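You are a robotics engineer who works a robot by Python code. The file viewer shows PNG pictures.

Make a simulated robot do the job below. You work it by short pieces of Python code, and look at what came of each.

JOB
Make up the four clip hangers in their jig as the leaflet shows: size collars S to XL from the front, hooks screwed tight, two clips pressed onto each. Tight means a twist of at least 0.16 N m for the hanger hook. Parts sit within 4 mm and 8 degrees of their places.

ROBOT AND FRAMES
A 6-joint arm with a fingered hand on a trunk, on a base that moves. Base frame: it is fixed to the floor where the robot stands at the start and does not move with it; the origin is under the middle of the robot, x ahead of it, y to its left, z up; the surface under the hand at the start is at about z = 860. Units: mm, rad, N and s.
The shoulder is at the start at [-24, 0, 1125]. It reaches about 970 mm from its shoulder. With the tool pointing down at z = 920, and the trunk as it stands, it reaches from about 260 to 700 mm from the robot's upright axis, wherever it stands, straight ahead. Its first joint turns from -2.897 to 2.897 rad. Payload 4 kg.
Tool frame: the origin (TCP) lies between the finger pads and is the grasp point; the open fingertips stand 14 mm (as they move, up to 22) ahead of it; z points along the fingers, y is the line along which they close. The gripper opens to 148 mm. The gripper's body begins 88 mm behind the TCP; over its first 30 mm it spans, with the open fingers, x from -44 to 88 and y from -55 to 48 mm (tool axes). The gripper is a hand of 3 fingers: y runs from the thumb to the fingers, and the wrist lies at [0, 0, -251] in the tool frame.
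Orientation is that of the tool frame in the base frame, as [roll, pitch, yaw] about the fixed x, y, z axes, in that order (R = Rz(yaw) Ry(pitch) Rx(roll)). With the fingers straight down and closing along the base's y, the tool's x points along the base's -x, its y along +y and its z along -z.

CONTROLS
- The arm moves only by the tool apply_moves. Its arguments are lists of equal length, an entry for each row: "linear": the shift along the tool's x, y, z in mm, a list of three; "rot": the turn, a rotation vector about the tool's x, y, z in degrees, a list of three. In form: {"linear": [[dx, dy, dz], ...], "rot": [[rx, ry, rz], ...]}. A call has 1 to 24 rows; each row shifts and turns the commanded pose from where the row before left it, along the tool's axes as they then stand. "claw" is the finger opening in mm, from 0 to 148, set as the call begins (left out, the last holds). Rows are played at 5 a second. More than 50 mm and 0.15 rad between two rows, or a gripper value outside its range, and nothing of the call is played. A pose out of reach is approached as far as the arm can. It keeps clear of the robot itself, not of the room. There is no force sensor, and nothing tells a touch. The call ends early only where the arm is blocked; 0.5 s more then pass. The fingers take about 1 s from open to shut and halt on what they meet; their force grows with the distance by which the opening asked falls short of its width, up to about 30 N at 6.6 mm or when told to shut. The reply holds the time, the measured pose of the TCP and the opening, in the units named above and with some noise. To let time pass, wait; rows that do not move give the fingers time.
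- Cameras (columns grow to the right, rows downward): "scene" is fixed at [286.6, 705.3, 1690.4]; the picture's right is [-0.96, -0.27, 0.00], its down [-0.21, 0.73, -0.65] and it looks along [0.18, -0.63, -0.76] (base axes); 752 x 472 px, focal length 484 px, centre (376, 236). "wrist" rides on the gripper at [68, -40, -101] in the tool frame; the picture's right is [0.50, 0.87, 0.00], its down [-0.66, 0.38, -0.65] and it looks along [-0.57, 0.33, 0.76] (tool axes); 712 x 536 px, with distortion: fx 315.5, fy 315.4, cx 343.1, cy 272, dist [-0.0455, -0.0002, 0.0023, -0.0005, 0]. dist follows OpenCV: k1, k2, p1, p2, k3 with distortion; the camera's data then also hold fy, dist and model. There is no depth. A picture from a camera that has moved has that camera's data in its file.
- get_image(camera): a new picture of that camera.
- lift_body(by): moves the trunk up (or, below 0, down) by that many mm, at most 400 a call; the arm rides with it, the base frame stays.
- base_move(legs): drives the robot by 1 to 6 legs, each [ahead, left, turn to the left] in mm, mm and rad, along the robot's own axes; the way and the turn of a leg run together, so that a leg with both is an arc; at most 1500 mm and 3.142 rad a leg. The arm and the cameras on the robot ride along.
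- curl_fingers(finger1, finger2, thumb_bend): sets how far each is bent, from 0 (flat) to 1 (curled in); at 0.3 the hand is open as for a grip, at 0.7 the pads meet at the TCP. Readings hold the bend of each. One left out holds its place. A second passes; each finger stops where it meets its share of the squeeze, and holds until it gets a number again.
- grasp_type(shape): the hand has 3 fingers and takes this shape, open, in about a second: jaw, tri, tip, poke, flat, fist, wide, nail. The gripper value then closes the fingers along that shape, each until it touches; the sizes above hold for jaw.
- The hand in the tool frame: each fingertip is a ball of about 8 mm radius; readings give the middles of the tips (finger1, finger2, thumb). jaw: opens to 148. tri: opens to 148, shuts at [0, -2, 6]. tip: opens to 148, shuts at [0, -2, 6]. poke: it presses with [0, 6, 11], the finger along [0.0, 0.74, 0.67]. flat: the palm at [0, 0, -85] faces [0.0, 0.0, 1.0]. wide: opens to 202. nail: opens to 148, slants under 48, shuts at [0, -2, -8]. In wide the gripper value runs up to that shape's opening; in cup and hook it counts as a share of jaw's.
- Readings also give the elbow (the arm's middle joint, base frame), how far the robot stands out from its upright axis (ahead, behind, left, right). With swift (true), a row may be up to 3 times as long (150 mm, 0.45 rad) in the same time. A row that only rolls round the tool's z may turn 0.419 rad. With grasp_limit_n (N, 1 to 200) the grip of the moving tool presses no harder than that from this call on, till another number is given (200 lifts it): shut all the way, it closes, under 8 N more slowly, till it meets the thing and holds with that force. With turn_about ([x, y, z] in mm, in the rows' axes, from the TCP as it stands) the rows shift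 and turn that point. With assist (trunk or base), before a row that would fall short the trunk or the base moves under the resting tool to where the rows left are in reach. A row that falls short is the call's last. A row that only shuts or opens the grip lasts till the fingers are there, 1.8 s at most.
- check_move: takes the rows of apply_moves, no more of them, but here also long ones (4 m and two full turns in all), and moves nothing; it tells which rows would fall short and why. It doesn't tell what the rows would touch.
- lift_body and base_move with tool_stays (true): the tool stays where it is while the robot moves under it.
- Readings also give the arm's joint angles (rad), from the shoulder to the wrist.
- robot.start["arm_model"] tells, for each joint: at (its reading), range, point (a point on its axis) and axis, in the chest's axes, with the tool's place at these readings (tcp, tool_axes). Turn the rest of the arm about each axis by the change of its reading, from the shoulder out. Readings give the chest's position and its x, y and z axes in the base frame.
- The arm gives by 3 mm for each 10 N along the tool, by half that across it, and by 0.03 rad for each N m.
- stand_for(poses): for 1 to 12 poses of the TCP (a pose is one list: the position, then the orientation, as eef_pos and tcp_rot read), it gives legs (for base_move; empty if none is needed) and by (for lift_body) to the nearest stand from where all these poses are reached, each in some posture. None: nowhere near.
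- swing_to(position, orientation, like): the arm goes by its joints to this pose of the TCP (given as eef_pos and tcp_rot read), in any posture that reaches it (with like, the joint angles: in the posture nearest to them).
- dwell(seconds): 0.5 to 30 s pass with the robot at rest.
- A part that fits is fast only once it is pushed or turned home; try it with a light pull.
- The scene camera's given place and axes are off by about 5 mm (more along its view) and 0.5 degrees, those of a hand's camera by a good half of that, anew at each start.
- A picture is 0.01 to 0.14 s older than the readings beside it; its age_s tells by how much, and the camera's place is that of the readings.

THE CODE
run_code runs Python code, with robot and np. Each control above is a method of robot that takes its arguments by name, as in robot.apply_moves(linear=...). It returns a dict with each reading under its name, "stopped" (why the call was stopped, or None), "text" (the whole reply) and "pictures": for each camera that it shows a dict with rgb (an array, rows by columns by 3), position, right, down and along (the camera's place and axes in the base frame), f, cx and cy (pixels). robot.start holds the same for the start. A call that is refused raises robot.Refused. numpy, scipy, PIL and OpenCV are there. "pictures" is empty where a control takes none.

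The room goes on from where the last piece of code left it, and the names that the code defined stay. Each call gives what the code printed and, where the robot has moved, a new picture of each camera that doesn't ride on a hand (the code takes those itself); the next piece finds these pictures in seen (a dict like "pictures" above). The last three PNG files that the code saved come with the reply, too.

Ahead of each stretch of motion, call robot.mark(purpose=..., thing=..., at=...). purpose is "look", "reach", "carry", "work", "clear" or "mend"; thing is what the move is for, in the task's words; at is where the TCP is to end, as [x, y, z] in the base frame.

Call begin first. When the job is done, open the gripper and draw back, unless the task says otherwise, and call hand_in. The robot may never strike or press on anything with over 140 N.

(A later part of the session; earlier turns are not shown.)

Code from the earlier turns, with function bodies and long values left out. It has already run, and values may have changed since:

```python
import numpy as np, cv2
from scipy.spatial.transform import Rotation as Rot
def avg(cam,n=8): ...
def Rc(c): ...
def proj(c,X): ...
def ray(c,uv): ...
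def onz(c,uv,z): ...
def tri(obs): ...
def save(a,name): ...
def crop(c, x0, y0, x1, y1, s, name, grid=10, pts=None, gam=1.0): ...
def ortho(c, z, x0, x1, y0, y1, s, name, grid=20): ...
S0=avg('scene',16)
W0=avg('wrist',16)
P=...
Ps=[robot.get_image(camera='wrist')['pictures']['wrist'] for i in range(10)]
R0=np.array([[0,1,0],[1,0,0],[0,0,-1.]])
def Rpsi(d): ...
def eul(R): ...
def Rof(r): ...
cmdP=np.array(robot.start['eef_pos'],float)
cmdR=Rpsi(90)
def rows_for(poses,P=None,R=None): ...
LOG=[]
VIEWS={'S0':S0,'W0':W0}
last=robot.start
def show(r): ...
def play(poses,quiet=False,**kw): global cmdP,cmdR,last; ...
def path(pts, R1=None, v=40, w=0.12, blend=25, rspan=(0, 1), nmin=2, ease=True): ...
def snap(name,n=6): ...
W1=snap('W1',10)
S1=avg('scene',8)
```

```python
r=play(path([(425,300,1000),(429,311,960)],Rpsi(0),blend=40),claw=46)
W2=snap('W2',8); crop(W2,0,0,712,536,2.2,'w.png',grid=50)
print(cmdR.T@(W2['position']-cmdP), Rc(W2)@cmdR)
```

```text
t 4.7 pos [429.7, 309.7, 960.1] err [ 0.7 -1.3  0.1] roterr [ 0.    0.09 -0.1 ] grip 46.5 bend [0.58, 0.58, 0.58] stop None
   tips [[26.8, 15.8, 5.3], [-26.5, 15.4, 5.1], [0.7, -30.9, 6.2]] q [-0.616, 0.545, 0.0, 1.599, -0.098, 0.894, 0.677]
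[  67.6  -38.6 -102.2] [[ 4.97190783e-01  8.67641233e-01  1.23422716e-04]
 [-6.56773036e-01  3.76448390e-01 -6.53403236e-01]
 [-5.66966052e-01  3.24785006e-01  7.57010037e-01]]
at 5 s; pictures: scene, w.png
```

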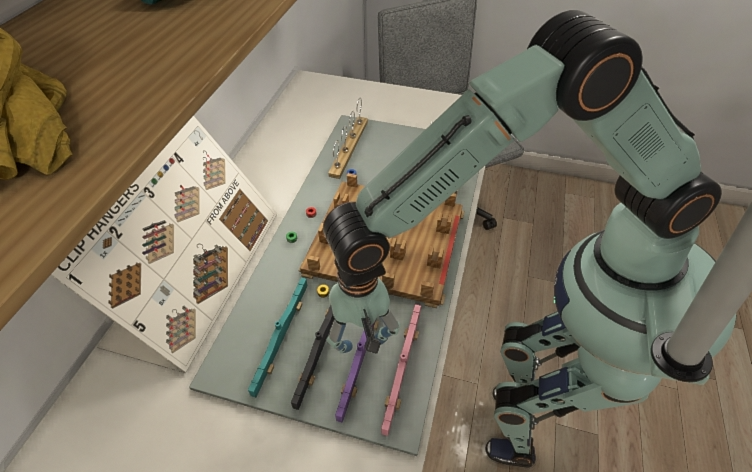

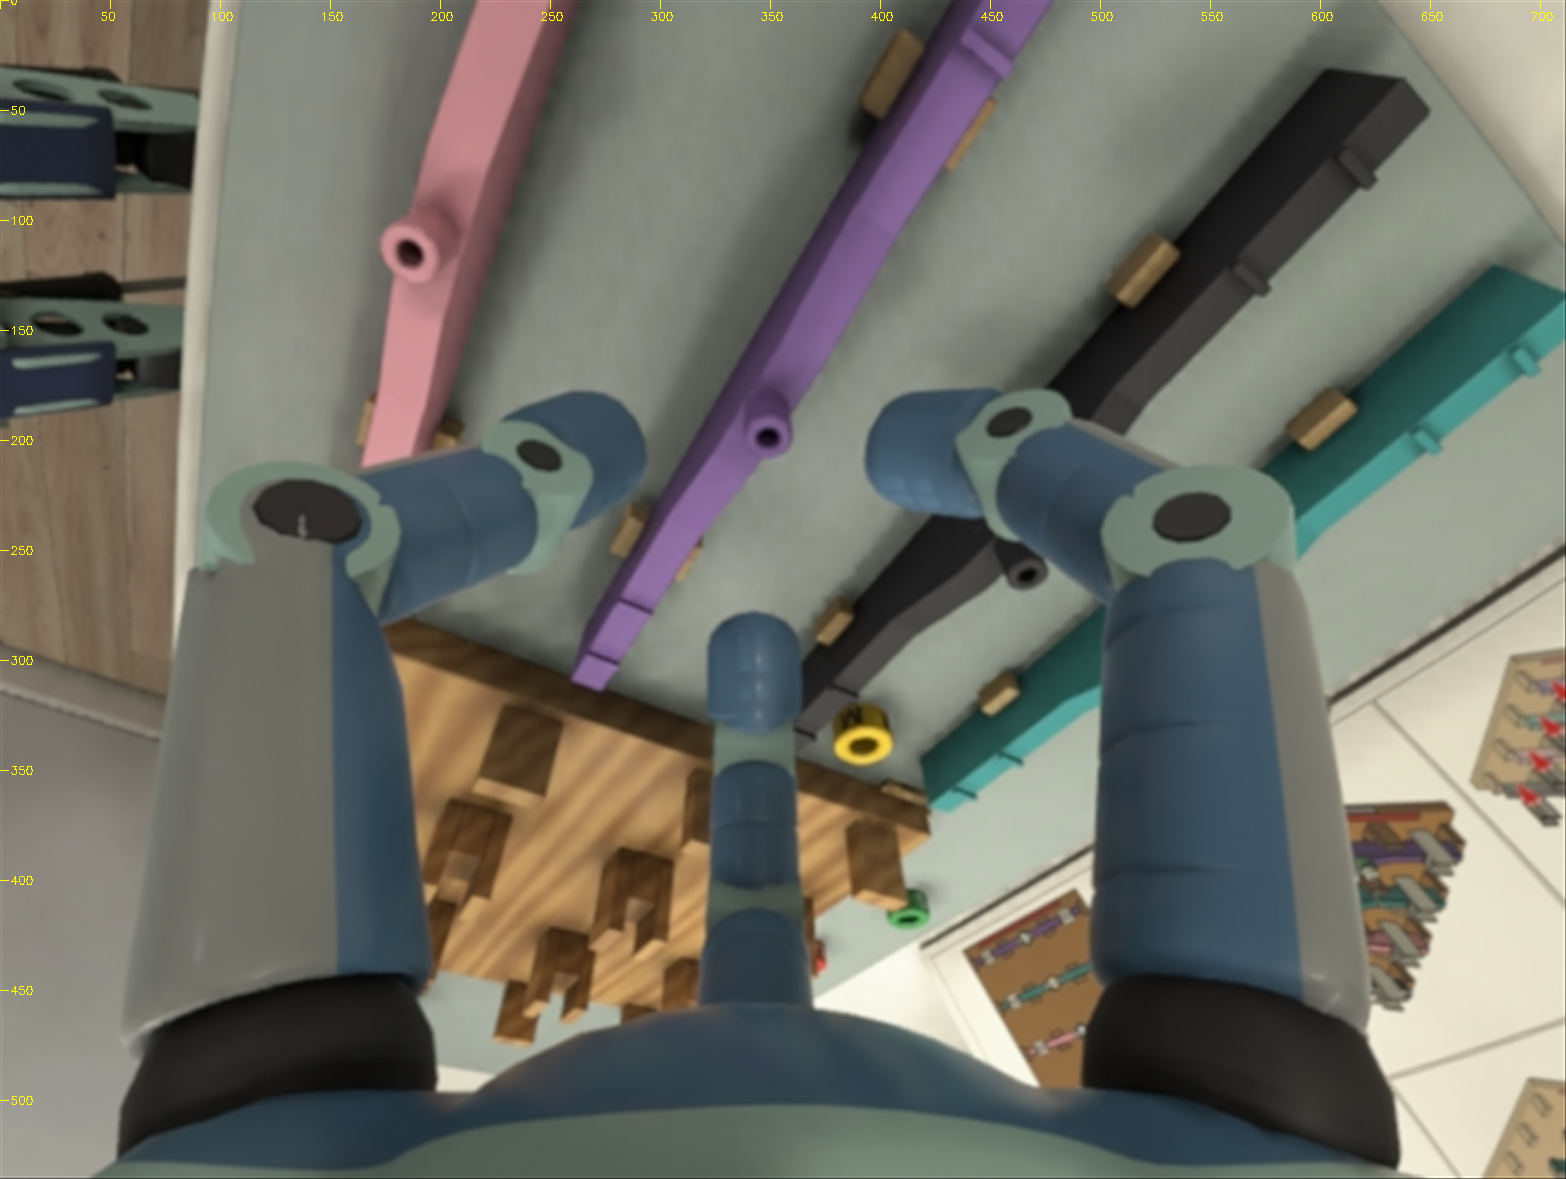

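```python
from scipy.optimize import least_squares
from scipy.ndimage import map_coordinates, gaussian_filter
MR=np.array([[0.5,0.866,0],[-0.6552,0.3783,-0.6539],[-0.5663,0.3270,0.7566]]); u_,_,v_=np.linalg.svd(MR); MR=u_@v_
MP=np.array([68.3,-39.4,-102.0])
def toolpose(c):
    R=Rc(c).T@MR; return c['position']-R@MP,R
par={};sig={};pri={}
def addp(k,v,s): par[k]=float(v);pri[k]=float(v);sig[k]=s
for a in 'xyz': addp('wt'+a,0,3);addp('wr'+a,0,0.4);addp('st'+a,0,7);addp('sr'+a,0,0.6)
for k,v in dict(jx=459.5,jy=23,jth=0,bx=150,by=140,zb=885,pitch=80,py=50,ph=12,sw=6.6,wt=8,zf=907,zt=921,si=127,st=8,sh=12,zs=920,ra=-149,rb=-139,ry=100,
   L=125,t=6,z0=866,z1=892,z2=902,h1=12,h2=55,rbo=5.7,zbo=914,rho=2.7,m1=80,m2=107,cro=12,cri=6.3,zc=879).items(): addp(k,v,5)
for n,x in dict(pink=349.5,purple=429.5,black=509.5,teal=589).items(): addp(n+'x',x,5);addp(n+'y',311.5,5);addp(n+'th',0,1)
for n,(x,y) in dict(yellow=(545.6,195.2),green=(663,76),red=(649,-8),blue=(599,-164.5)).items(): addp(n+'x',x,5);addp(n+'y',y,5)
def cal(c,p=None,name=None):
    p=par if p is None else p; k='w' if 'dist' in c else 's'
    R=Rc(c); t=np.array([p[k+'t'+a] for a in 'xyz']); r=np.radians([p[k+'r'+a] for a in 'xyz'])
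    pos=c['position']+R.T@t; R=Rot.from_rotvec(r).as_matrix()@R
    if name and name+'_tx' in p:
        pos=pos+np.array([p[name+'_t'+a] for a in 'xyz']); R=Rot.from_rotvec(np.radians([p[name+'_r'+a] for a in 'xyz'])).as_matrix()@R
    q=dict(c); q['position']=pos;q['right'],q['down'],q['along']=R; return q
def V(name): return cal(VIEWS[name],None,name)
class Mdl:
    def __init__(s): s.P=[];s.T=[];s.occ=[];s.tag=[];s.o=np.zeros(3);s.R=np.eye(3);s.cur=''
    def frame(s,o,th=0,tag='',R=None):
        s.o=np.array(o,float);c,n=np.cos(np.radians(th)),np.sin(np.radians(th));s.R=np.array([[c,-n,0],[n,c,0],[0,0,1]]) if R is None else R;s.cur=tag
    def add(s,P,T): s.P.append(P@s.R.T+s.o);s.T.append(T@s.R.T);s.tag+=[s.cur]*len(P)
    def edge(s,a,b,n=4,m=0.18):
        a=np.array(a,float);b=np.array(b,float);t=np.linspace(m,1-m,n)[:,None] if n>1 else np.array([[.5]]);d=(b-a)/np.linalg.norm(b-a); s.add(a+t*(b-a),np.tile(d,(n,1)))
    def circ(s,c,r,n=16):
        a=np.arange(n)*2*np.pi/n; s.add(np.array(c)+r*np.c_[np.cos(a),np.sin(a),0*a],np.c_[-np.sin(a),np.cos(a),0*a])
    def block(s,lo,hi): s.occ.append((s.o.copy(),s.R.copy(),np.minimum(lo,hi),np.maximum(lo,hi)))
    def rect(s,x0,x1,y0,y1,z,nx,ny,m=0.2):
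        for x in (x0,x1): s.edge((x,y0,z),(x,y1,z),ny,m)
        for y in (y0,y1): s.edge((x0,y,z),(x1,y,z),nx,m)
    def done(s): s.P=np.vstack(s.P);s.T=np.vstack(s.T);s.tag=np.array(s.tag);return s
def m_jig(m,p):
    m.frame((p['jx'],p['jy'],0),p['jth'],'jig')
    m.rect(-p['bx'],p['bx'],-p['by'],p['by'],p['zb'],24,24,0.02); m.block((-p['bx'],-p['by'],860),(p['bx'],p['by'],p['zb']))
    m.edge((p['rb'],-p['ry'],p['zb']),(p['rb'],p['ry'],p['zb']),16,0.03)
    for s in (-1,1): m.edge((p['ra'],s*p['ry'],p['zb']),(p['rb'],s*p['ry'],p['zb']),2,0.35)
    for i in range(4):
        x=(i-1.5)*p['pitch']
        for s in (-1,1):
            y0,y1=s*p['py']-p['ph'],s*p['py']+p['ph']; o=p['sw']+p['wt']
            for e in (-1,1):
                m.rect(x+e*p['sw'],x+e*o,y0,y1,p['zt'],1,4); m.block((x+e*p['sw'],y0,p['zb']),(x+e*o,y1,p['zt']))
                for y in (y0,y1): m.edge((x+e*o,y,p['zb']),(x+e*o,y,p['zt']),3,0.25)
            m.block((x-o,y0,p['zb']),(x+o,y1,p['zf']))
            for y in (y0,y1): m.edge((x-p['sw'],y,p['zf']),(x+p['sw'],y,p['zf']),2,0.35)
            a,b=s*p['si'],s*(p['si']+p['st'])
            m.rect(x-p['sh'],x+p['sh'],a,b,p['zs'],4,1); m.block((x-p['sh'],a,p['zb']),(x+p['sh'],b,p['zs']))
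            for e in (-1,1):
                for y in (a,b): m.edge((x+e*p['sh'],y,p['zb']),(x+e*p['sh'],y,p['zs']),3,0.25)
def m_bar(m,p,o,th,tag,R=None,boss=True):
    # origin: middle of the underside
    m.frame(o,th,tag,R); L,t=p['L'],p['t']; z1,z2,zb=p['z1']-p['z0'],p['z2']-p['z0'],p['zbo']-p['z0']
    m.block((-t,-L,0),(t,L,z1)); m.block((-t,-p['h1'],0),(t,p['h1'],z2)); h=(p['h1']+p['h2'])/2; m.block((-t,-h,0),(t,h,(z1+z2)/2)); m.block((-4,-4,0),(4,4,zb))
    for e in (-1,1):
        m.edge((e*t,-L,0),(e*t,L,0),14,0.03)
        for s in (-1,1):
            m.edge((e*t,s*p['h2'],z1),(e*t,s*L,z1),8,0.08); m.edge((e*t,s*p['h1'],z2),(e*t,s*p['h2'],z1),5,0.1); m.edge((e*t,s*L,0),(e*t,s*L,z1),3,0.25)
        m.edge((-t,e*L,z1),(t,e*L,z1),3,0.3); m.edge((-t,e*L,0),(t,e*L,0),2,0.3)
    if boss: m.circ((0,0,zb),p['rbo'],12); m.circ((0,0,zb),p['rho'],8)
def m_col(m,p,o,tag):
    m.frame(o,0,tag); m.circ((0,0,0),p['cro'],16); m.circ((0,0,0),p['cri'],12); m.block((-8,-8,-13),(8,8,-1))
BARS=['purple','teal','pink','black'];COLS=['green','yellow','blue','red']
def model(p,st):
    m=Mdl(); m_jig(m,p)
    for n in BARS:
        s=st.get(n,'home')
        if s=='home': m_bar(m,p,(p[n+'x'],p[n+'y'],p['z0']),p[n+'th'],n)
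        elif s=='jig': m_bar(m,p,(p[n+'Jx'],p[n+'Jy'],p['zf']),p[n+'Jth'],n,boss=st.get(COLS[BARS.index(n)],'home')!='jig')
    for n in COLS:
        if st.get(n,'home')=='home': m_col(m,p,(p[n+'x'],p[n+'y'],p['zc']),n)
    return m.done()
def visible(m,c):
    vis=np.ones(len(m.P),bool)
    for o,R,lo,hi in m.occ:
        a=(m.P-o)@R; d=(c['position']-m.P)@R; d=np.where(abs(d)<1e-9,1e-9,d)
        t0=(lo+0.15-a)/d;t1=(hi-0.15-a)/d; tn=np.minimum(t0,t1).max(1);tf=np.maximum(t0,t1).min(1)
        vis&=~((tn<tf)&(tf>0)&(tn<1))
    return vis
def fmask(c):
    H_,W_=c['rgb'].shape[:2]; M=np.zeros((H_,W_),np.uint8)
    if 'dist' in c:
        tips=c.get('tips',np.array(robot.start['fingertips'])); P,R=toolpose(c); uv=proj(c,tips@R.T+P); r=np.linalg.norm(tips[:,:2],axis=1)
        kl=(int(np.interp(r[2],[10,31,58,82],[175,137,74,88])),232); kr=(int(np.interp(r[0],[10,31,58,82],[505,541,603,601])),232)
        for k,t,b,rr in ((kl,uv[2],(125,470),r[2]),(kr,uv[0],(560,470),r[0])):
            cv2.line(M,k,tuple(int(x) for x in t),1,int(np.interp(rr,[10,82],[78,104]))); cv2.line(M,k,b,1,int(np.interp(rr,[10,58],[115,145]))); cv2.circle(M,b,85,1,-1)
        cv2.line(M,tuple(int(x) for x in uv[1]),(343,536),1,58); M[448:]=1
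    for poly in c.get('mask',[]): cv2.fillPoly(M,[np.int32(poly)],1)
    return M
def measure(name,rng,mf=None,thr=3.0):
    c=V(name); m=(mf or model)(par,VIEWS[name].get('st',{})); uv=proj(c,m.P); tt=proj(c,m.P+m.T*0.5)-uv; ln=np.linalg.norm(tt,axis=1); tt/=ln[:,None]+1e-9; nn=np.c_[-tt[:,1],tt[:,0]]
    H_,W_=c['rgb'].shape[:2]; dep=(m.P-c['position'])@c['along']; lat=np.linalg.norm(m.P-c['position'],axis=1)
    ok=visible(m,c)&(uv[:,0]>6)&(uv[:,0]<W_-7)&(uv[:,1]>6)&(uv[:,1]<H_-7)&(dep>0.45*lat)&(ln*dep/c['f']>0.15)
    M=fmask(VIEWS[name]); idx=np.where(ok)[0]; idx=idx[M[uv[idx,1].astype(int),uv[idx,0].astype(int)]==0]
    s=np.arange(-rng-1,rng+1.01,0.25); img=c['rgb']
    prof=0
    for o in (-1,0,1):
        q=uv[idx,None]+s[None,:,None]*nn[idx,None]+o*tt[idx,None]
        prof=prof+np.stack([map_coordinates(img[...,k],[q[...,1],q[...,0]],order=1,mode='nearest') for k in range(3)],-1)/3
    from scipy.ndimage import gaussian_filter1d
    g=np.linalg.norm(gaussian_filter1d(prof,2.2,axis=1,order=1,mode='nearest'),axis=2)*4/1.73
    out=[]
    for j,i in enumerate(idx):
        G=g[j]; pk=[k for k in range(4,len(s)-4) if G[k]>=G[k-1] and G[k]>G[k+1] and G[k]>thr]
        if not pk: continue
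        k=max(pk,key=lambda k:G[k]*np.exp(-0.5*(s[k]/(0.6*rng))**2)); d=s[k]+0.25*0.5*(G[k-1]-G[k+1])/(G[k-1]-2*G[k]+G[k+1])
        out.append((i,*(uv[i]+d*nn[i]),*nn[i],min(1,G[k]/10)))
    return np.array(out)
def fit(names,free,rng,mf=None,fs=0.4,extra=None,verbose=True):
    mf=mf or model; ms={n:measure(n,rng,mf) for n in names}; ms={n:o for n,o in ms.items() if len(o)}
    def res(x,det=False):
        p=dict(par);p.update(zip(free,x));r={};cache={}
        for n,o in ms.items():
            st=VIEWS[n].get('st',{}); key=str(sorted(st.items()))
            if key not in cache: cache[key]=mf(p,st)
            uv=proj(cal(VIEWS[n],p,n),cache[key].P[o[:,0].astype(int)]); r[n]=((uv-o[:,1:3])*o[:,3:5]).sum(1)
        if det: return r
        e=np.concatenate([r[n] for n in r]); w=np.concatenate([ms[n][:,5] for n in r]); e=np.sign(e)*np.sqrt(np.log1p((e/fs)**2))*np.sqrt(w)*0.7
        return np.r_[e,[(p[k]-pri[k])/sig[k] for k in free],extra(p) if extra else []]
    sol=least_squares(res,[par[k] for k in free],x_scale=[min(sig[k],1) for k in free],max_nfev=12)
    r=res(sol.x,True); par.update(zip(free,sol.x)); cov=np.linalg.inv(sol.jac.T@sol.jac)
    if verbose: print('rng',rng,{n:(len(v),round(float(np.median(abs(v))),2)) for n,v in r.items()})
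    return dict(zip(free,np.sqrt(np.diag(cov))))
def overlay(name,box,s,fn,mf=None,gam=1):
    c=V(name);m=(mf or model)(par,VIEWS[name].get('st',{})); ok=visible(m,c)&((m.P-c['position'])@c['along']>0.45*np.linalg.norm(m.P-c['position'],axis=1)); uv=proj(c,m.P[ok])
    return crop(c,*box,s,fn,grid=20 if s>3 else 50,pts=uv,gam=gam)
def addview(n):
    for a in 'xyz': addp(n+'_t'+a,0,0.15);addp(n+'_r'+a,0,0.03)
for n in ['W0','W1','W2']: addview(n)
S0['mask']=[[(410,0),(510,0),(510,152),(410,137)]]
# first a point bundle for the camera errors
PB={k:{'S0':a,'W0':b} for k,(a,b) in P.items() if k in('yellow','green','red','blue','tealboss','purpleboss','matFL','matFR','stripeL','hook1','hook4','stop1L','stop2L','stop4L','purple_mark_in','purple_mark_out','pink_mark_in','pink_mark_out')}
for k,uv in dict(yellow=(452.2,252.4),red=(309,330.8),green=(367.6,329.2),blue=(195.2,323),stripeL=(356.6,38.8),stop1L=(407.7,63.7),stop2L=(415.7,172.1),stop4L=(423.2,302),hook1=(201.5,344),purpleboss=(604.8,147.6)).items(): PB[k]['W1']=uv
for k,uv in dict(yellow=(392.5,338.8),green=(412.8,417.5),purpleboss=(349.3,198.8),purple_mark_in=(289.5,275.5),purple_mark_out=(273.5,299)).items(): PB[k]['W2']=uv
PB['pinkboss']={'S0':(403,355.4),'W1':(635.3,37),'W2':(186,115)}; PB['blackboss']={'S0':(317.7,333.3),'W2':(466.5,261.3)}
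ks=list(PB); ck=[k+a for k in ('wt','wr','st','sr') for a in 'xyz']
def rb(x):
    p=dict(par);p.update(zip(ck,x[:12]));X=x[12:].reshape(-1,3); C={n:cal(VIEWS[n],p) for n in ('S0','W0','W1','W2')}
    return np.r_[np.concatenate([(proj(C[n],X[i])-uv)/0.4 for i,k in enumerate(ks) for n,uv in PB[k].items()]),[p[k]/sig[k] for k in ck]]
x0=np.r_[np.zeros(12),np.ravel([tri([(VIEWS[n],uv) for n,uv in PB[k].items()])[0] for k in ks])]
sol=least_squares(rb,x0,loss='soft_l1'); print(dict(zip(ck,sol.x[:12].round(2))),np.std(sol.fun)*0.4)
for i,k in enumerate(ks): print(k,sol.x[12+3*i:15+3*i].round(1))
par.update(zip(ck,sol.x[:12]))
```

```text
{'wtx': np.float64(-0.47), 'wty': np.float64(-0.2), 'wtz': np.float64(1.79), 'wrx': np.float64(0.12), 'wry': np.float64(-0.27), 'wrz': np.float64(-0.21), 'stx': np.float64(-1.17), 'sty': np.float64(-3.41), 'stz': np.float64(-14.68), 'srx': np.float64(-0.03), 'sry': np.float64(0.1), 'srz': np.float64(-0.21)} 0.22084230028868138
yellow [547.6 196.5 882.9]
green [665.6  77.1 883.2]
red [651.1  -7.3 882.9]
blue [ 599.9 -162.9  882.7]
tealboss [592.  312.8 917.1]
purpleboss [431.4 314.  917.6]
matFL [710.6 453.9 868.4]
matFR [ 709.  -408.3  867.9]
stripeL [320.9 123.5 890.3]
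hook1 [ 640.3 -172.4  888.7]
hook4 [ 640.1 -364.9  889.1]
purple_mark_in [431.4 232.5 895.5]
purple_mark_out [430.7 205.1 895.8]
pink_mark_in [350.7 233.  895.3]
pink_mark_out [351.  205.1 894.7]
stop1L [340.  154.5 923.8]
stop2L [419.8 154.3 923.4]
stop4L [581.1 153.6 922.2]
pinkboss [350.8 314.2 917.5]
blackboss [511.4 313.8 918.4]
at 5 s; pictures: none, as the robot has not moved
```

```python
for k,v in dict(jx=460.3,jy=23,zb=890,zf=910,zt=923.3,zs=923.3,z0=869,z1=894,z2=905,zbo=917.5,zc=883,pinkx=350.8,purplex=431.2,blackx=511.4,tealx=591.6,pinky=313.7,purpley=313.7,blacky=313.7,tealy=313.5,yellowx=547.6,yellowy=196.5,greenx=665.6,greeny=77.1,redx=651.1,redy=-7.3,bluex=599.9,bluey=-162.9).items(): par[k]=pri[k]=v
NV=['S0','W0','W1','W2']; free=[k for k in par if k not in('m1','m2','ra')]
for rng in (3,2,1.5,1.5): sd=fit(NV,free,rng,fs=0.8 if rng>2 else 0.4)
print({k:(round(float(par[k]),2),round(float(sd[k]),2)) for k in free})
overlay('W1',(50,0,712,380),2.4,'w.png');overlay('W2',(140,0,712,480),2.6,'w2.png');overlay('S0',(240,150,480,440),5,'s.png');
```

```text
rng 3 {'S0': (1039, 0.19), 'W0': (834, 0.27), 'W1': (670, 0.26), 'W2': (383, 0.27)}
rng 2 {'S0': (1030, 0.16), 'W0': (808, 0.2), 'W1': (664, 0.21), 'W2': (393, 0.22)}
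rng 1.5 {'S0': (1004, 0.16), 'W0': (798, 0.2), 'W1': (651, 0.21), 'W2': (397, 0.2)}
rng 1.5 {'S0': (1004, 0.16), 'W0': (797, 0.2), 'W1': (651, 0.21), 'W2': (396, 0.2)}
{'wtx': (-0.37, 0.86), 'wrx': (0.13, 0.03), 'stx': (-2.23, 2.04), 'srx': (-0.04, 0.06), 'wty': (-0.23, 0.99), 'wry': (-0.3, 0.1), 'sty': (-2.66, 1.51), 'sry': (0.09, 0.11), 'wtz': (3.74, 1.19), 'wrz': (-0.12, 0.11), 'stz': (-10.23, 1.89), 'srz': (-0.09, 0.12), 'jx': (461.34, 0.34), 'jy': (23.24, 0.38), 'jth': (-0.11, 0.15), 'bx': (149.57, 0.22), 'by': (139.52, 0.21), 'zb': (888.12, 1.44), 'pitch': (80.02, 0.12), 'py': (50.02, 0.1), 'ph': (11.66, 0.07), 'sw': (6.84, 0.06), 'wt': (7.29, 0.09), 'zf': (912.2, 1.45), 'zt': (928.29, 1.44), 'si': (126.12, 0.19), 'st': (9.27, 0.12), 'sh': (11.63, 0.08), 'zs': (922.39, 1.44), 'rb': (-138.92, 0.22), 'ry': (100.0, 0.27), 'L': (124.68, 0.21), 't': (5.8, 0.03), 'z0': (869.96, 1.45), 'z1': (894.46, 1.44), 'z2': (903.48, 1.85), 'h1': (11.61, 4.85), 'h2': (46.48, 0.89), 'rbo': (5.2, 0.06), 'zbo': (916.91, 1.44), 'rho': (2.39, 0.07), 'cro': (11.84, 0.1), 'cri': (5.46, 0.1), 'zc': (882.54, 1.45), 'pinkx': (351.8, 0.71), 'pinky': (313.25, 0.72), 'pinkth': (-0.05, 0.15), 'purplex': (431.81, 0.66), 'purpley': (313.17, 0.57), 'purpleth': (-0.09, 0.15), 'blackx': (511.92, 0.63), 'blacky': (313.18, 0.47), 'blackth': (-0.14, 0.15), 'tealx': (591.97, 0.63), 'tealy': (313.22, 0.44), 'tealth': (-0.16, 0.16), 'yellowx': (547.82, 0.4), 'yellowy': (196.54, 0.33), 'greenx': (665.93, 0.39), 'greeny': (77.44, 0.38), 'redx': (651.25, 0.47), 'redy': (-6.62, 0.36), 'bluex': (600.82, 0.74), 'bluey': (-161.68, 0.41), 'W0_tx': (0.08, 0.14), 'W0_rx': (-0.01, 0.02), 'W0_ty': (0.0, 0.15), 'W0_ry': (0.02, 0.03), 'W0_tz': (-0.11, 0.14), 'W0_rz': (-0.01, 0.02), 'W1_tx': (-0.13, 0.13), 'W1_rx': (0.01,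 0.02), 'W1_ty': (0.06, 0.14), 'W1_ry': (-0.01, 0.02), 'W1_tz': (0.29, 0.12), 'W1_rz': (-0.04, 0.02), 'W2_tx': (0.05, 0.15), 'W2_rx': (-0.0, 0.03), 'W2_ty': (-0.06, 0.15), 'W2_ry': (-0.01, 0.03), 'W2_tz': (-0.18, 0.14), 'W2_rz': (0.05, 0.02)}
at 5 s; pictures: w.png, w2.png, s.png
```

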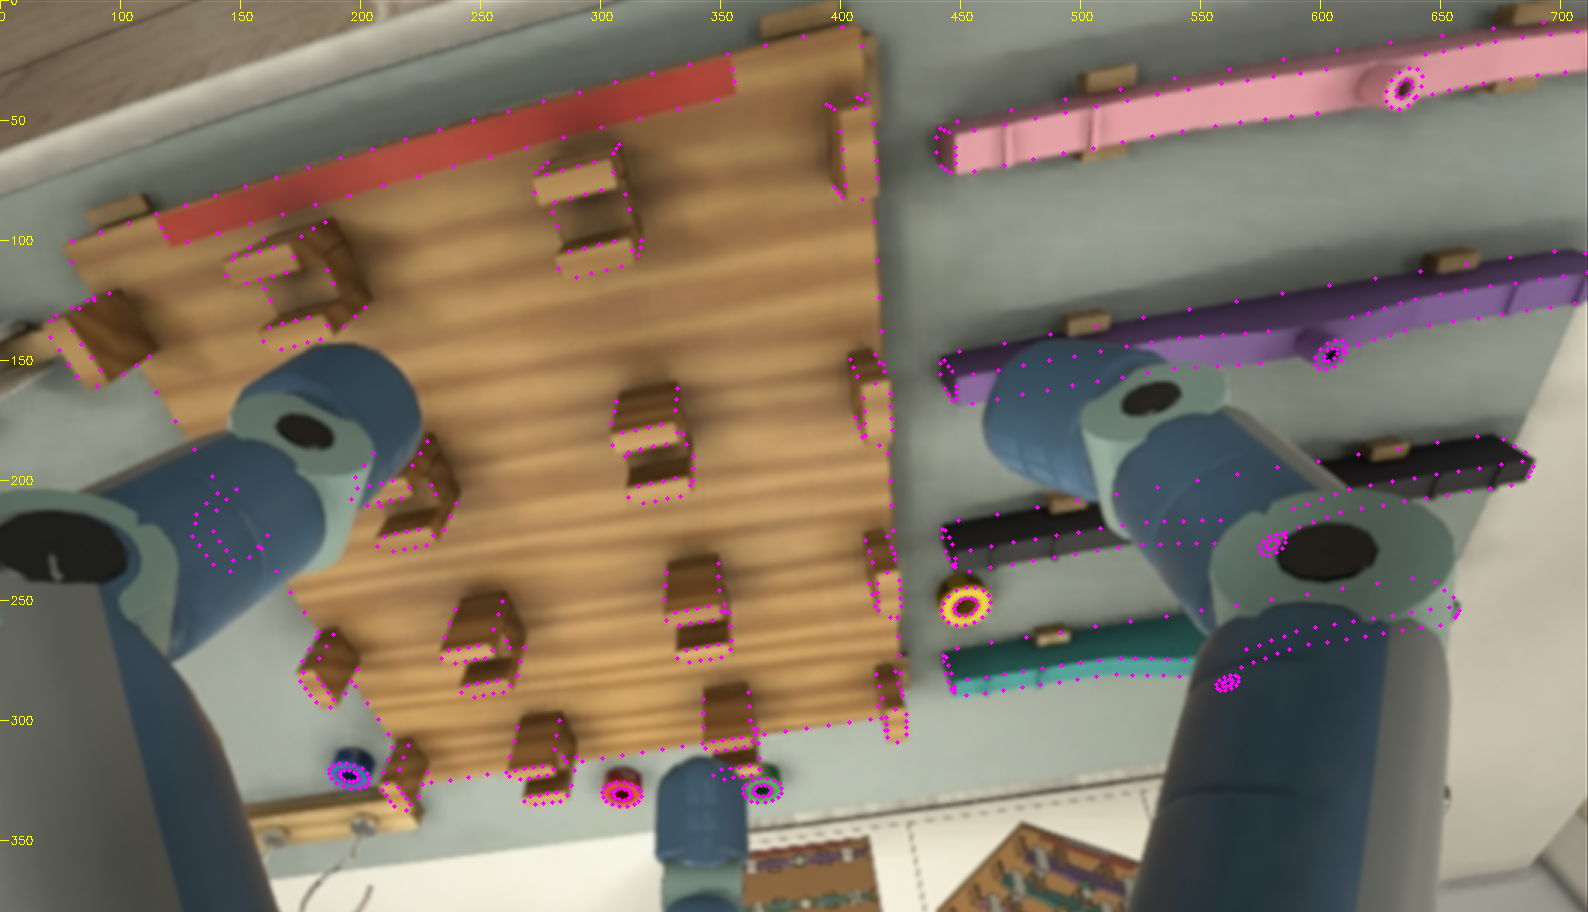

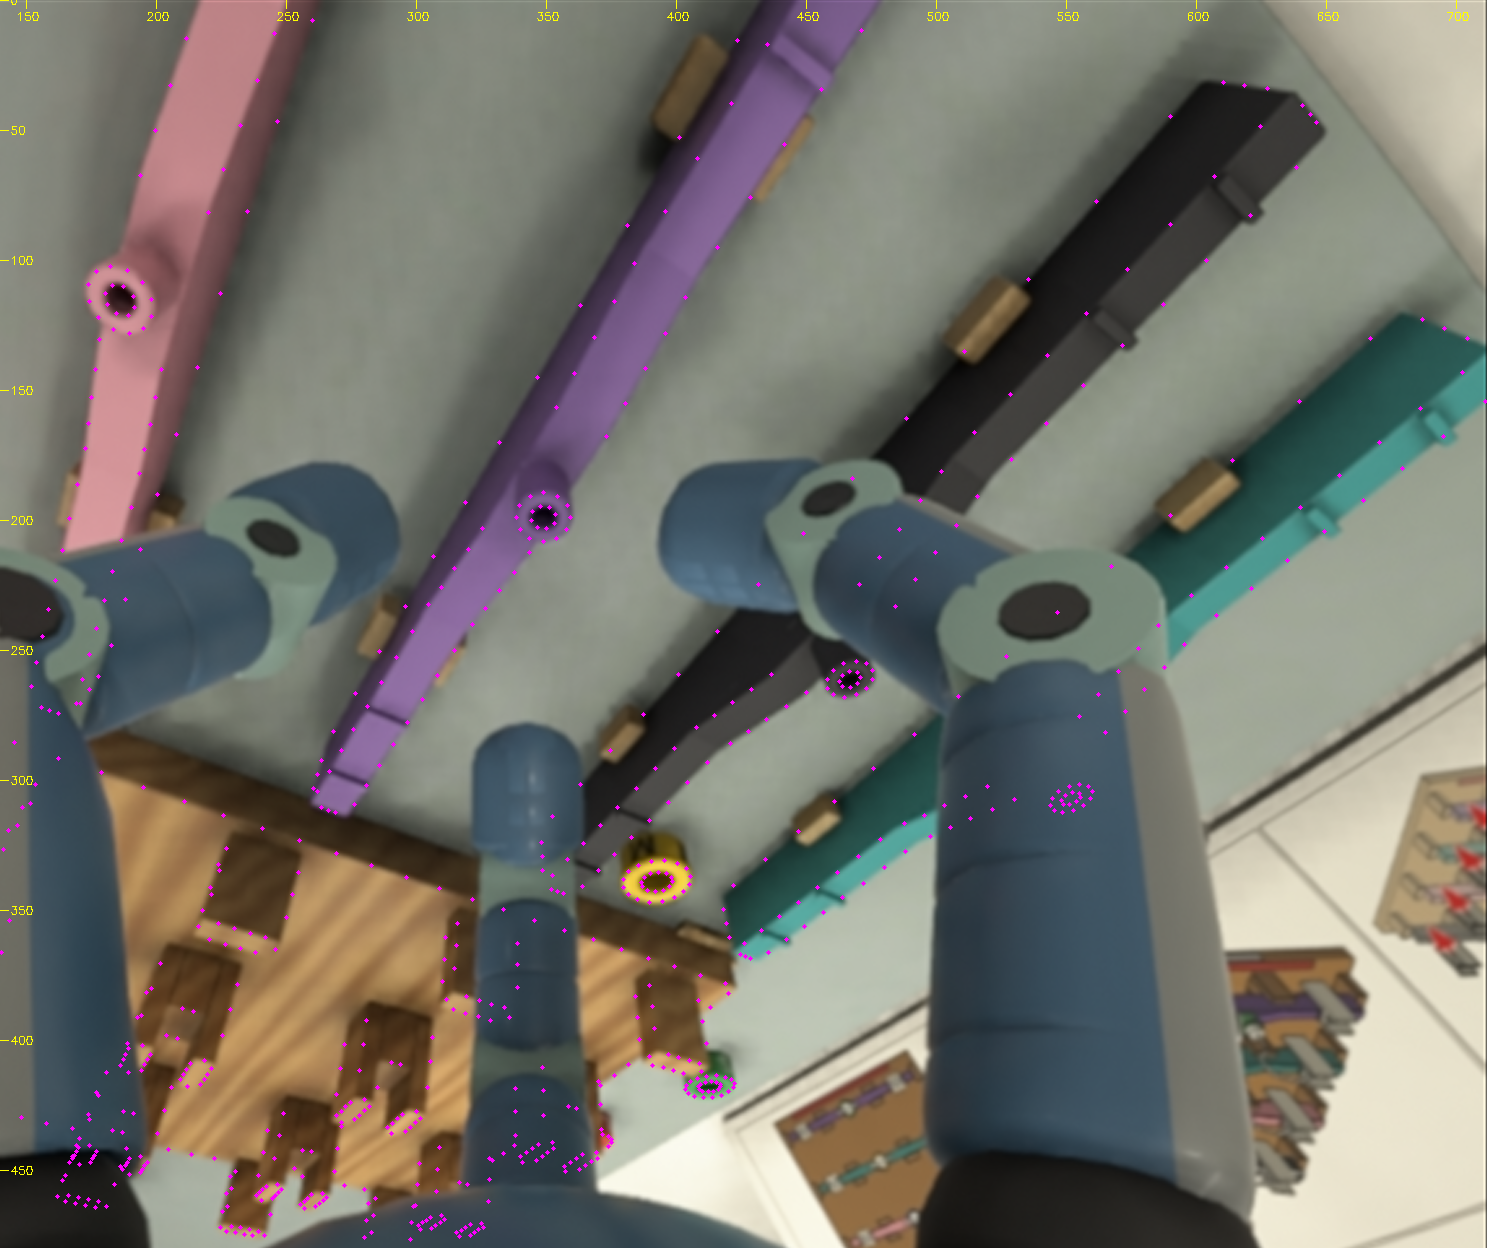

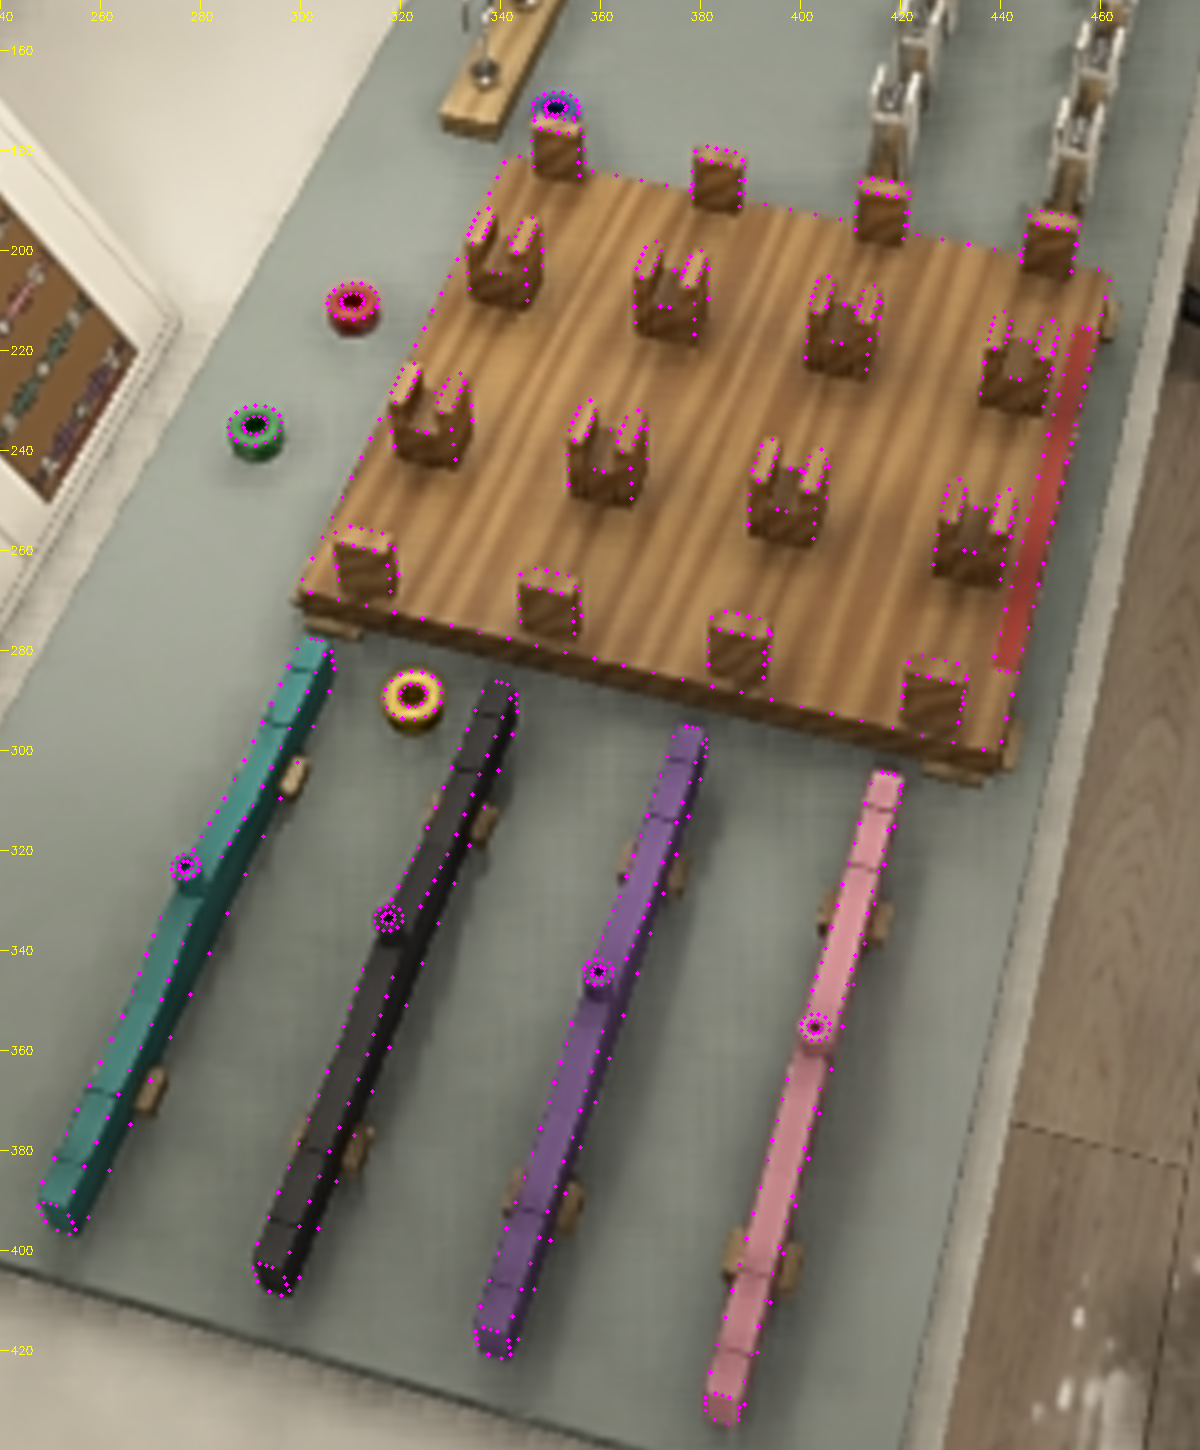

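```python
def still(n=1): return [(cmdP.copy(),cmdR.copy())]*n
robot.mark(purpose='reach',thing='purple hanger body',at=[436.5,313.2,896])
r=play(path([(436.5,313.2,925),(436.5,313.2,896)],Rpsi(-0.1),v=25,blend=15))
W3=snap('W3',6); addview('W3'); print(toolpose(W3)[0]-cmdP)
overlay('W3',(0,0,712,536),2.2,'w.png');
```

```text
t 5.9 pos [436.5, 312.5, 896.3] err [ 0.  -0.7  0.3] roterr [ 0.11  0.09 -0.  ] grip 46.5 bend [0.58, 0.58, 0.58] stop None
   tips [[26.8, 15.8, 5.3], [-26.5, 15.4, 5.1], [0.7, -30.9, 6.2]] q [-0.604, 0.661, 0.0, 1.593, -0.106, 0.782, 0.677]
[-0.19937054  1.23618054 -0.0724202 ]
at 6 s; pictures: scene, w.png
```

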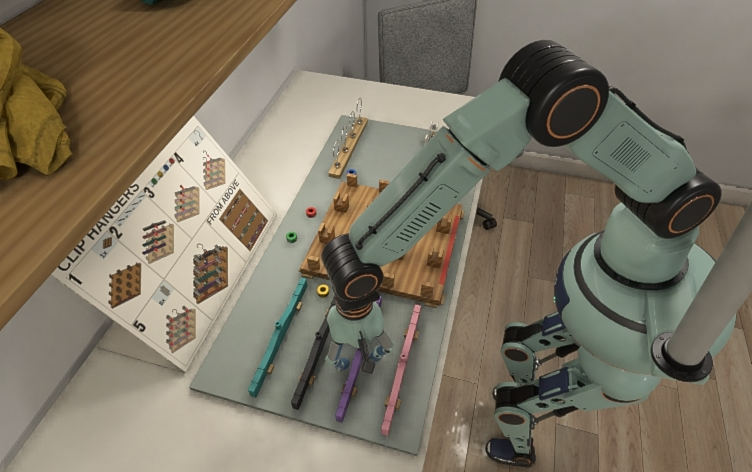

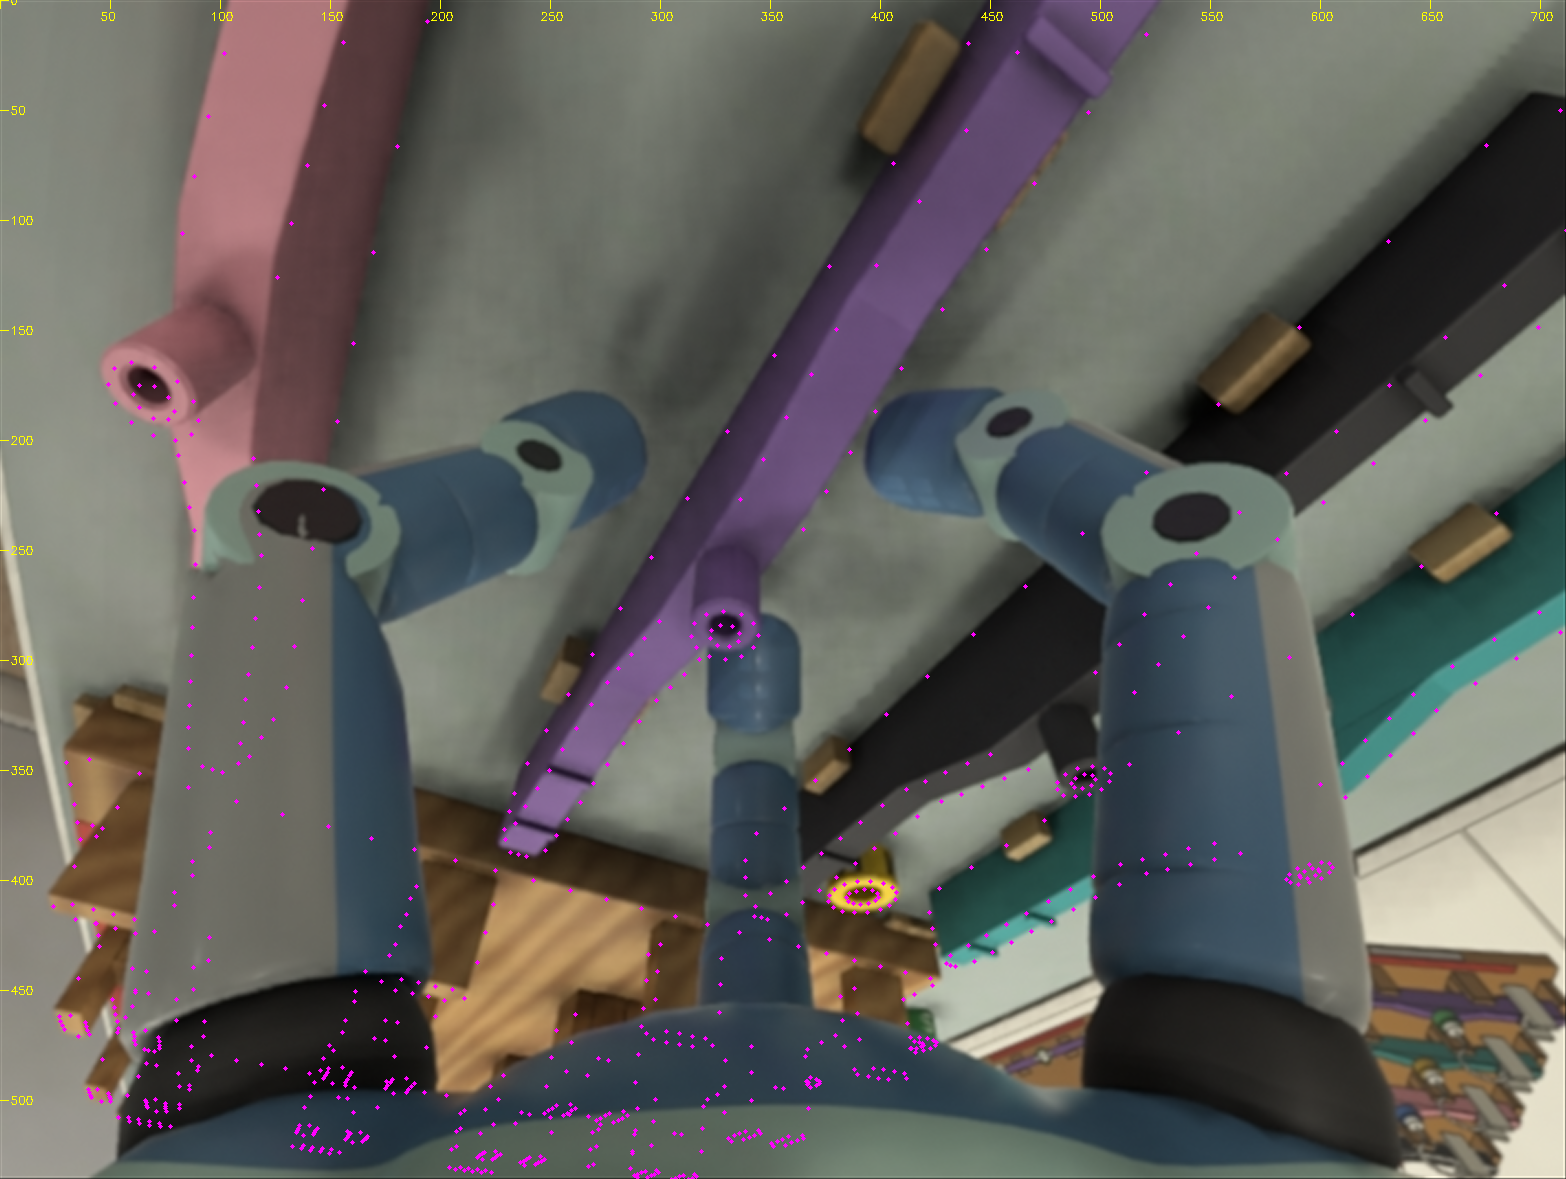

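```python
W3=snap('W3',6); print(toolpose(W3)[0]-cmdP, np.degrees(Rot.from_matrix(toolpose(W3)[1]@cmdR.T).as_rotvec()))
NV=['S0','W0','W1','W2','W3']
for a in 'xyz': sig['W3_t'+a]=2;sig['W3_r'+a]=0.2
vf=lambda n:[n+'_'+k+a for k in 'tr' for a in 'xyz']
for rng in (6,3,2): sd=fit(['W3'],vf('W3'),rng,fs=1 if rng>2 else 0.4)
print({k:round(float(par[k]),2) for k in vf('W3')})
overlay('W3',(0,0,712,536),2.2,'w.png');
```

```text
[-0.19937054  1.23618054 -0.0724202 ] [-0.00285208  0.11085177  0.01450518]
rng 6 {'W3': (235, 0.28)}
rng 3 {'W3': (235, 0.28)}
rng 2 {'W3': (232, 0.27)}
{'W3_tx': 0.87, 'W3_ty': -1.86, 'W3_tz': 0.45, 'W3_rx': -0.05, 'W3_ry': -0.02, 'W3_rz': 0.0}
at 6 s; pictures: w.png
```

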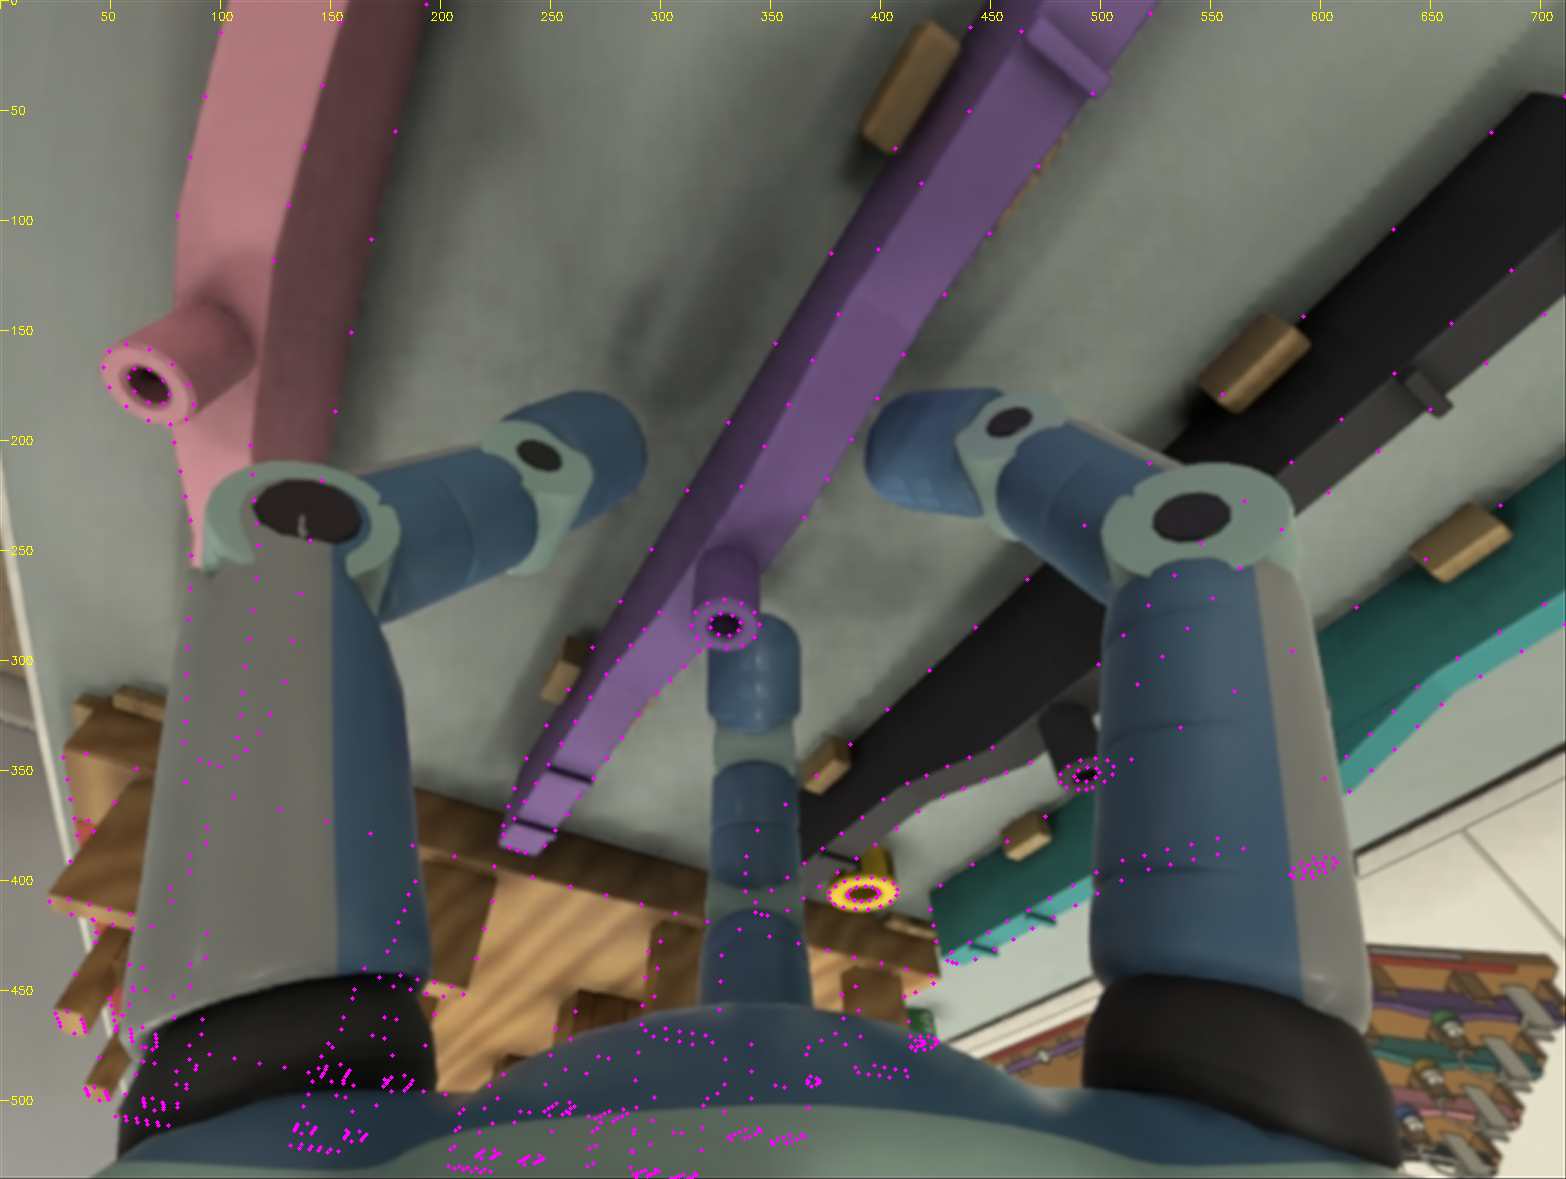

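```python
def loc(n,rngs=(6,3,2),mf=None,extra_free=[],verbose=False):
    addview(n)
    for a in 'xyz': sig[n+'_t'+a]=1.5;sig[n+'_r'+a]=0.12
    for rng in rngs: sd=fit([n],vf(n)+extra_free,rng,mf=mf,fs=1 if rng>2 else 0.4,verbose=verbose)
    return sd
def truetool(n):
    c=V(n); q=dict(c); r=np.radians([par['wr'+a] for a in 'xyz']); R=Rot.from_rotvec(r).as_matrix().T@Rc(c)
    q['position']=c['position']-R.T@np.array([par['wt'+a] for a in 'xyz']); q['right'],q['down'],q['along']=R; return toolpose(q)
for i in range(4):
    r=robot.dwell(seconds=0.5); last=r; c=snap('T',3); loc('T')
    print(r['clock'],'read',(np.array(r['eef_pos'])-cmdP).round(1),'cam',(toolpose(c)[0]-cmdP).round(1),'fit',(truetool('T')[0]-cmdP).round(2),c['age_s'],r['robot x, y, heading'],r['chest position'],np.degrees(Rot.from_matrix(truetool('T')[1]@cmdR.T).as_rotvec()).round(2))
```

```text
6.4 read [ 0.  -0.7  0.7] cam [-0.3  1.3  0.4] fit [ 0.66 -0.54  0.81] 0.02 [-2.6, -0.9, -0.001] [-53.9, -0.3, 1129.1] [0.07 0.07 0.04]
6.9 read [ 0.  -0.7  0.8] cam [0.8 0.9 0.3] fit [ 0.65 -0.52  0.91] 0.032 [-2.6, -0.9, -0.001] [-54.0, -0.3, 1129.1] [0.07 0.06 0.04]
7.4 read [ 0.  -0.7  0.8] cam [0.8 0.9 0.3] fit [ 0.64 -0.53  0.89] 0.044 [-2.6, -0.9, -0.001] [-54.0, -0.3, 1129.1] [0.07 0.07 0.03]
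8.0 read [ 0.  -0.7  0.8] cam [0.8 0.9 0.2] fit [ 0.65 -0.48  0.89] 0.022 [-2.6, -0.9, -0.001] [-54.0, -0.3, 1129.1] [0.06 0.06 0.03]
at 8 s; pictures: scene
```

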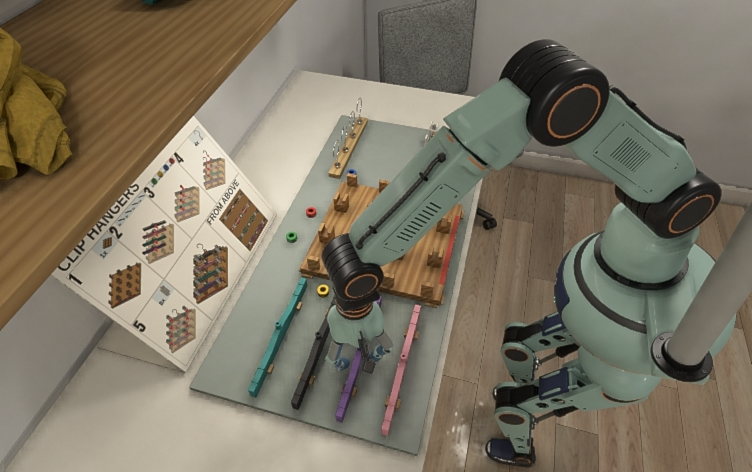

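```python
import time
def snap(name,n=4,wait=0.0):
    if wait: time.sleep(wait)
    c=avg('wrist',n); c['eef']=np.array(last['eef_pos']); c['R']=Rof(last); c['cmdP']=cmdP.copy(); c['cmdR']=cmdR.copy(); c['tips']=np.array(last['fingertips']); c['st']=dict(STATE); VIEWS[name]=c; return c
STATE={}
robot.mark(purpose='reach',thing='purple hanger body',at=cmdP.tolist())
r=play(still(1),claw=0,grasp_limit_n=15)
c=snap('W4',4,0.3); c['st']={'purple':'hand'}; loc('W4'); print(truetool('W4')[0]-cmdP)
c['st']={}; overlay('W4',(0,0,712,536),2.2,'w.png'); c['st']={'purple':'hand'}
```

```text
t 9.7 pos [436.5, 312.5, 896.7] err [ 0.  -0.7  0.7] roterr [ 0.11  0.09 -0.  ] grip 15.3 bend [0.68, 0.68, 0.65] stop None
   tips [[10.7, 6.8, 4.3], [-11.0, 6.9, 5.0], [-0.5, -17.2, 6.3]] q [-0.604, 0.66, 0.0, 1.593, -0.106, 0.782, 0.677]
[ 0.69574653 -0.56133623  0.81581529]
at 10 s; pictures: scene, w.png
```

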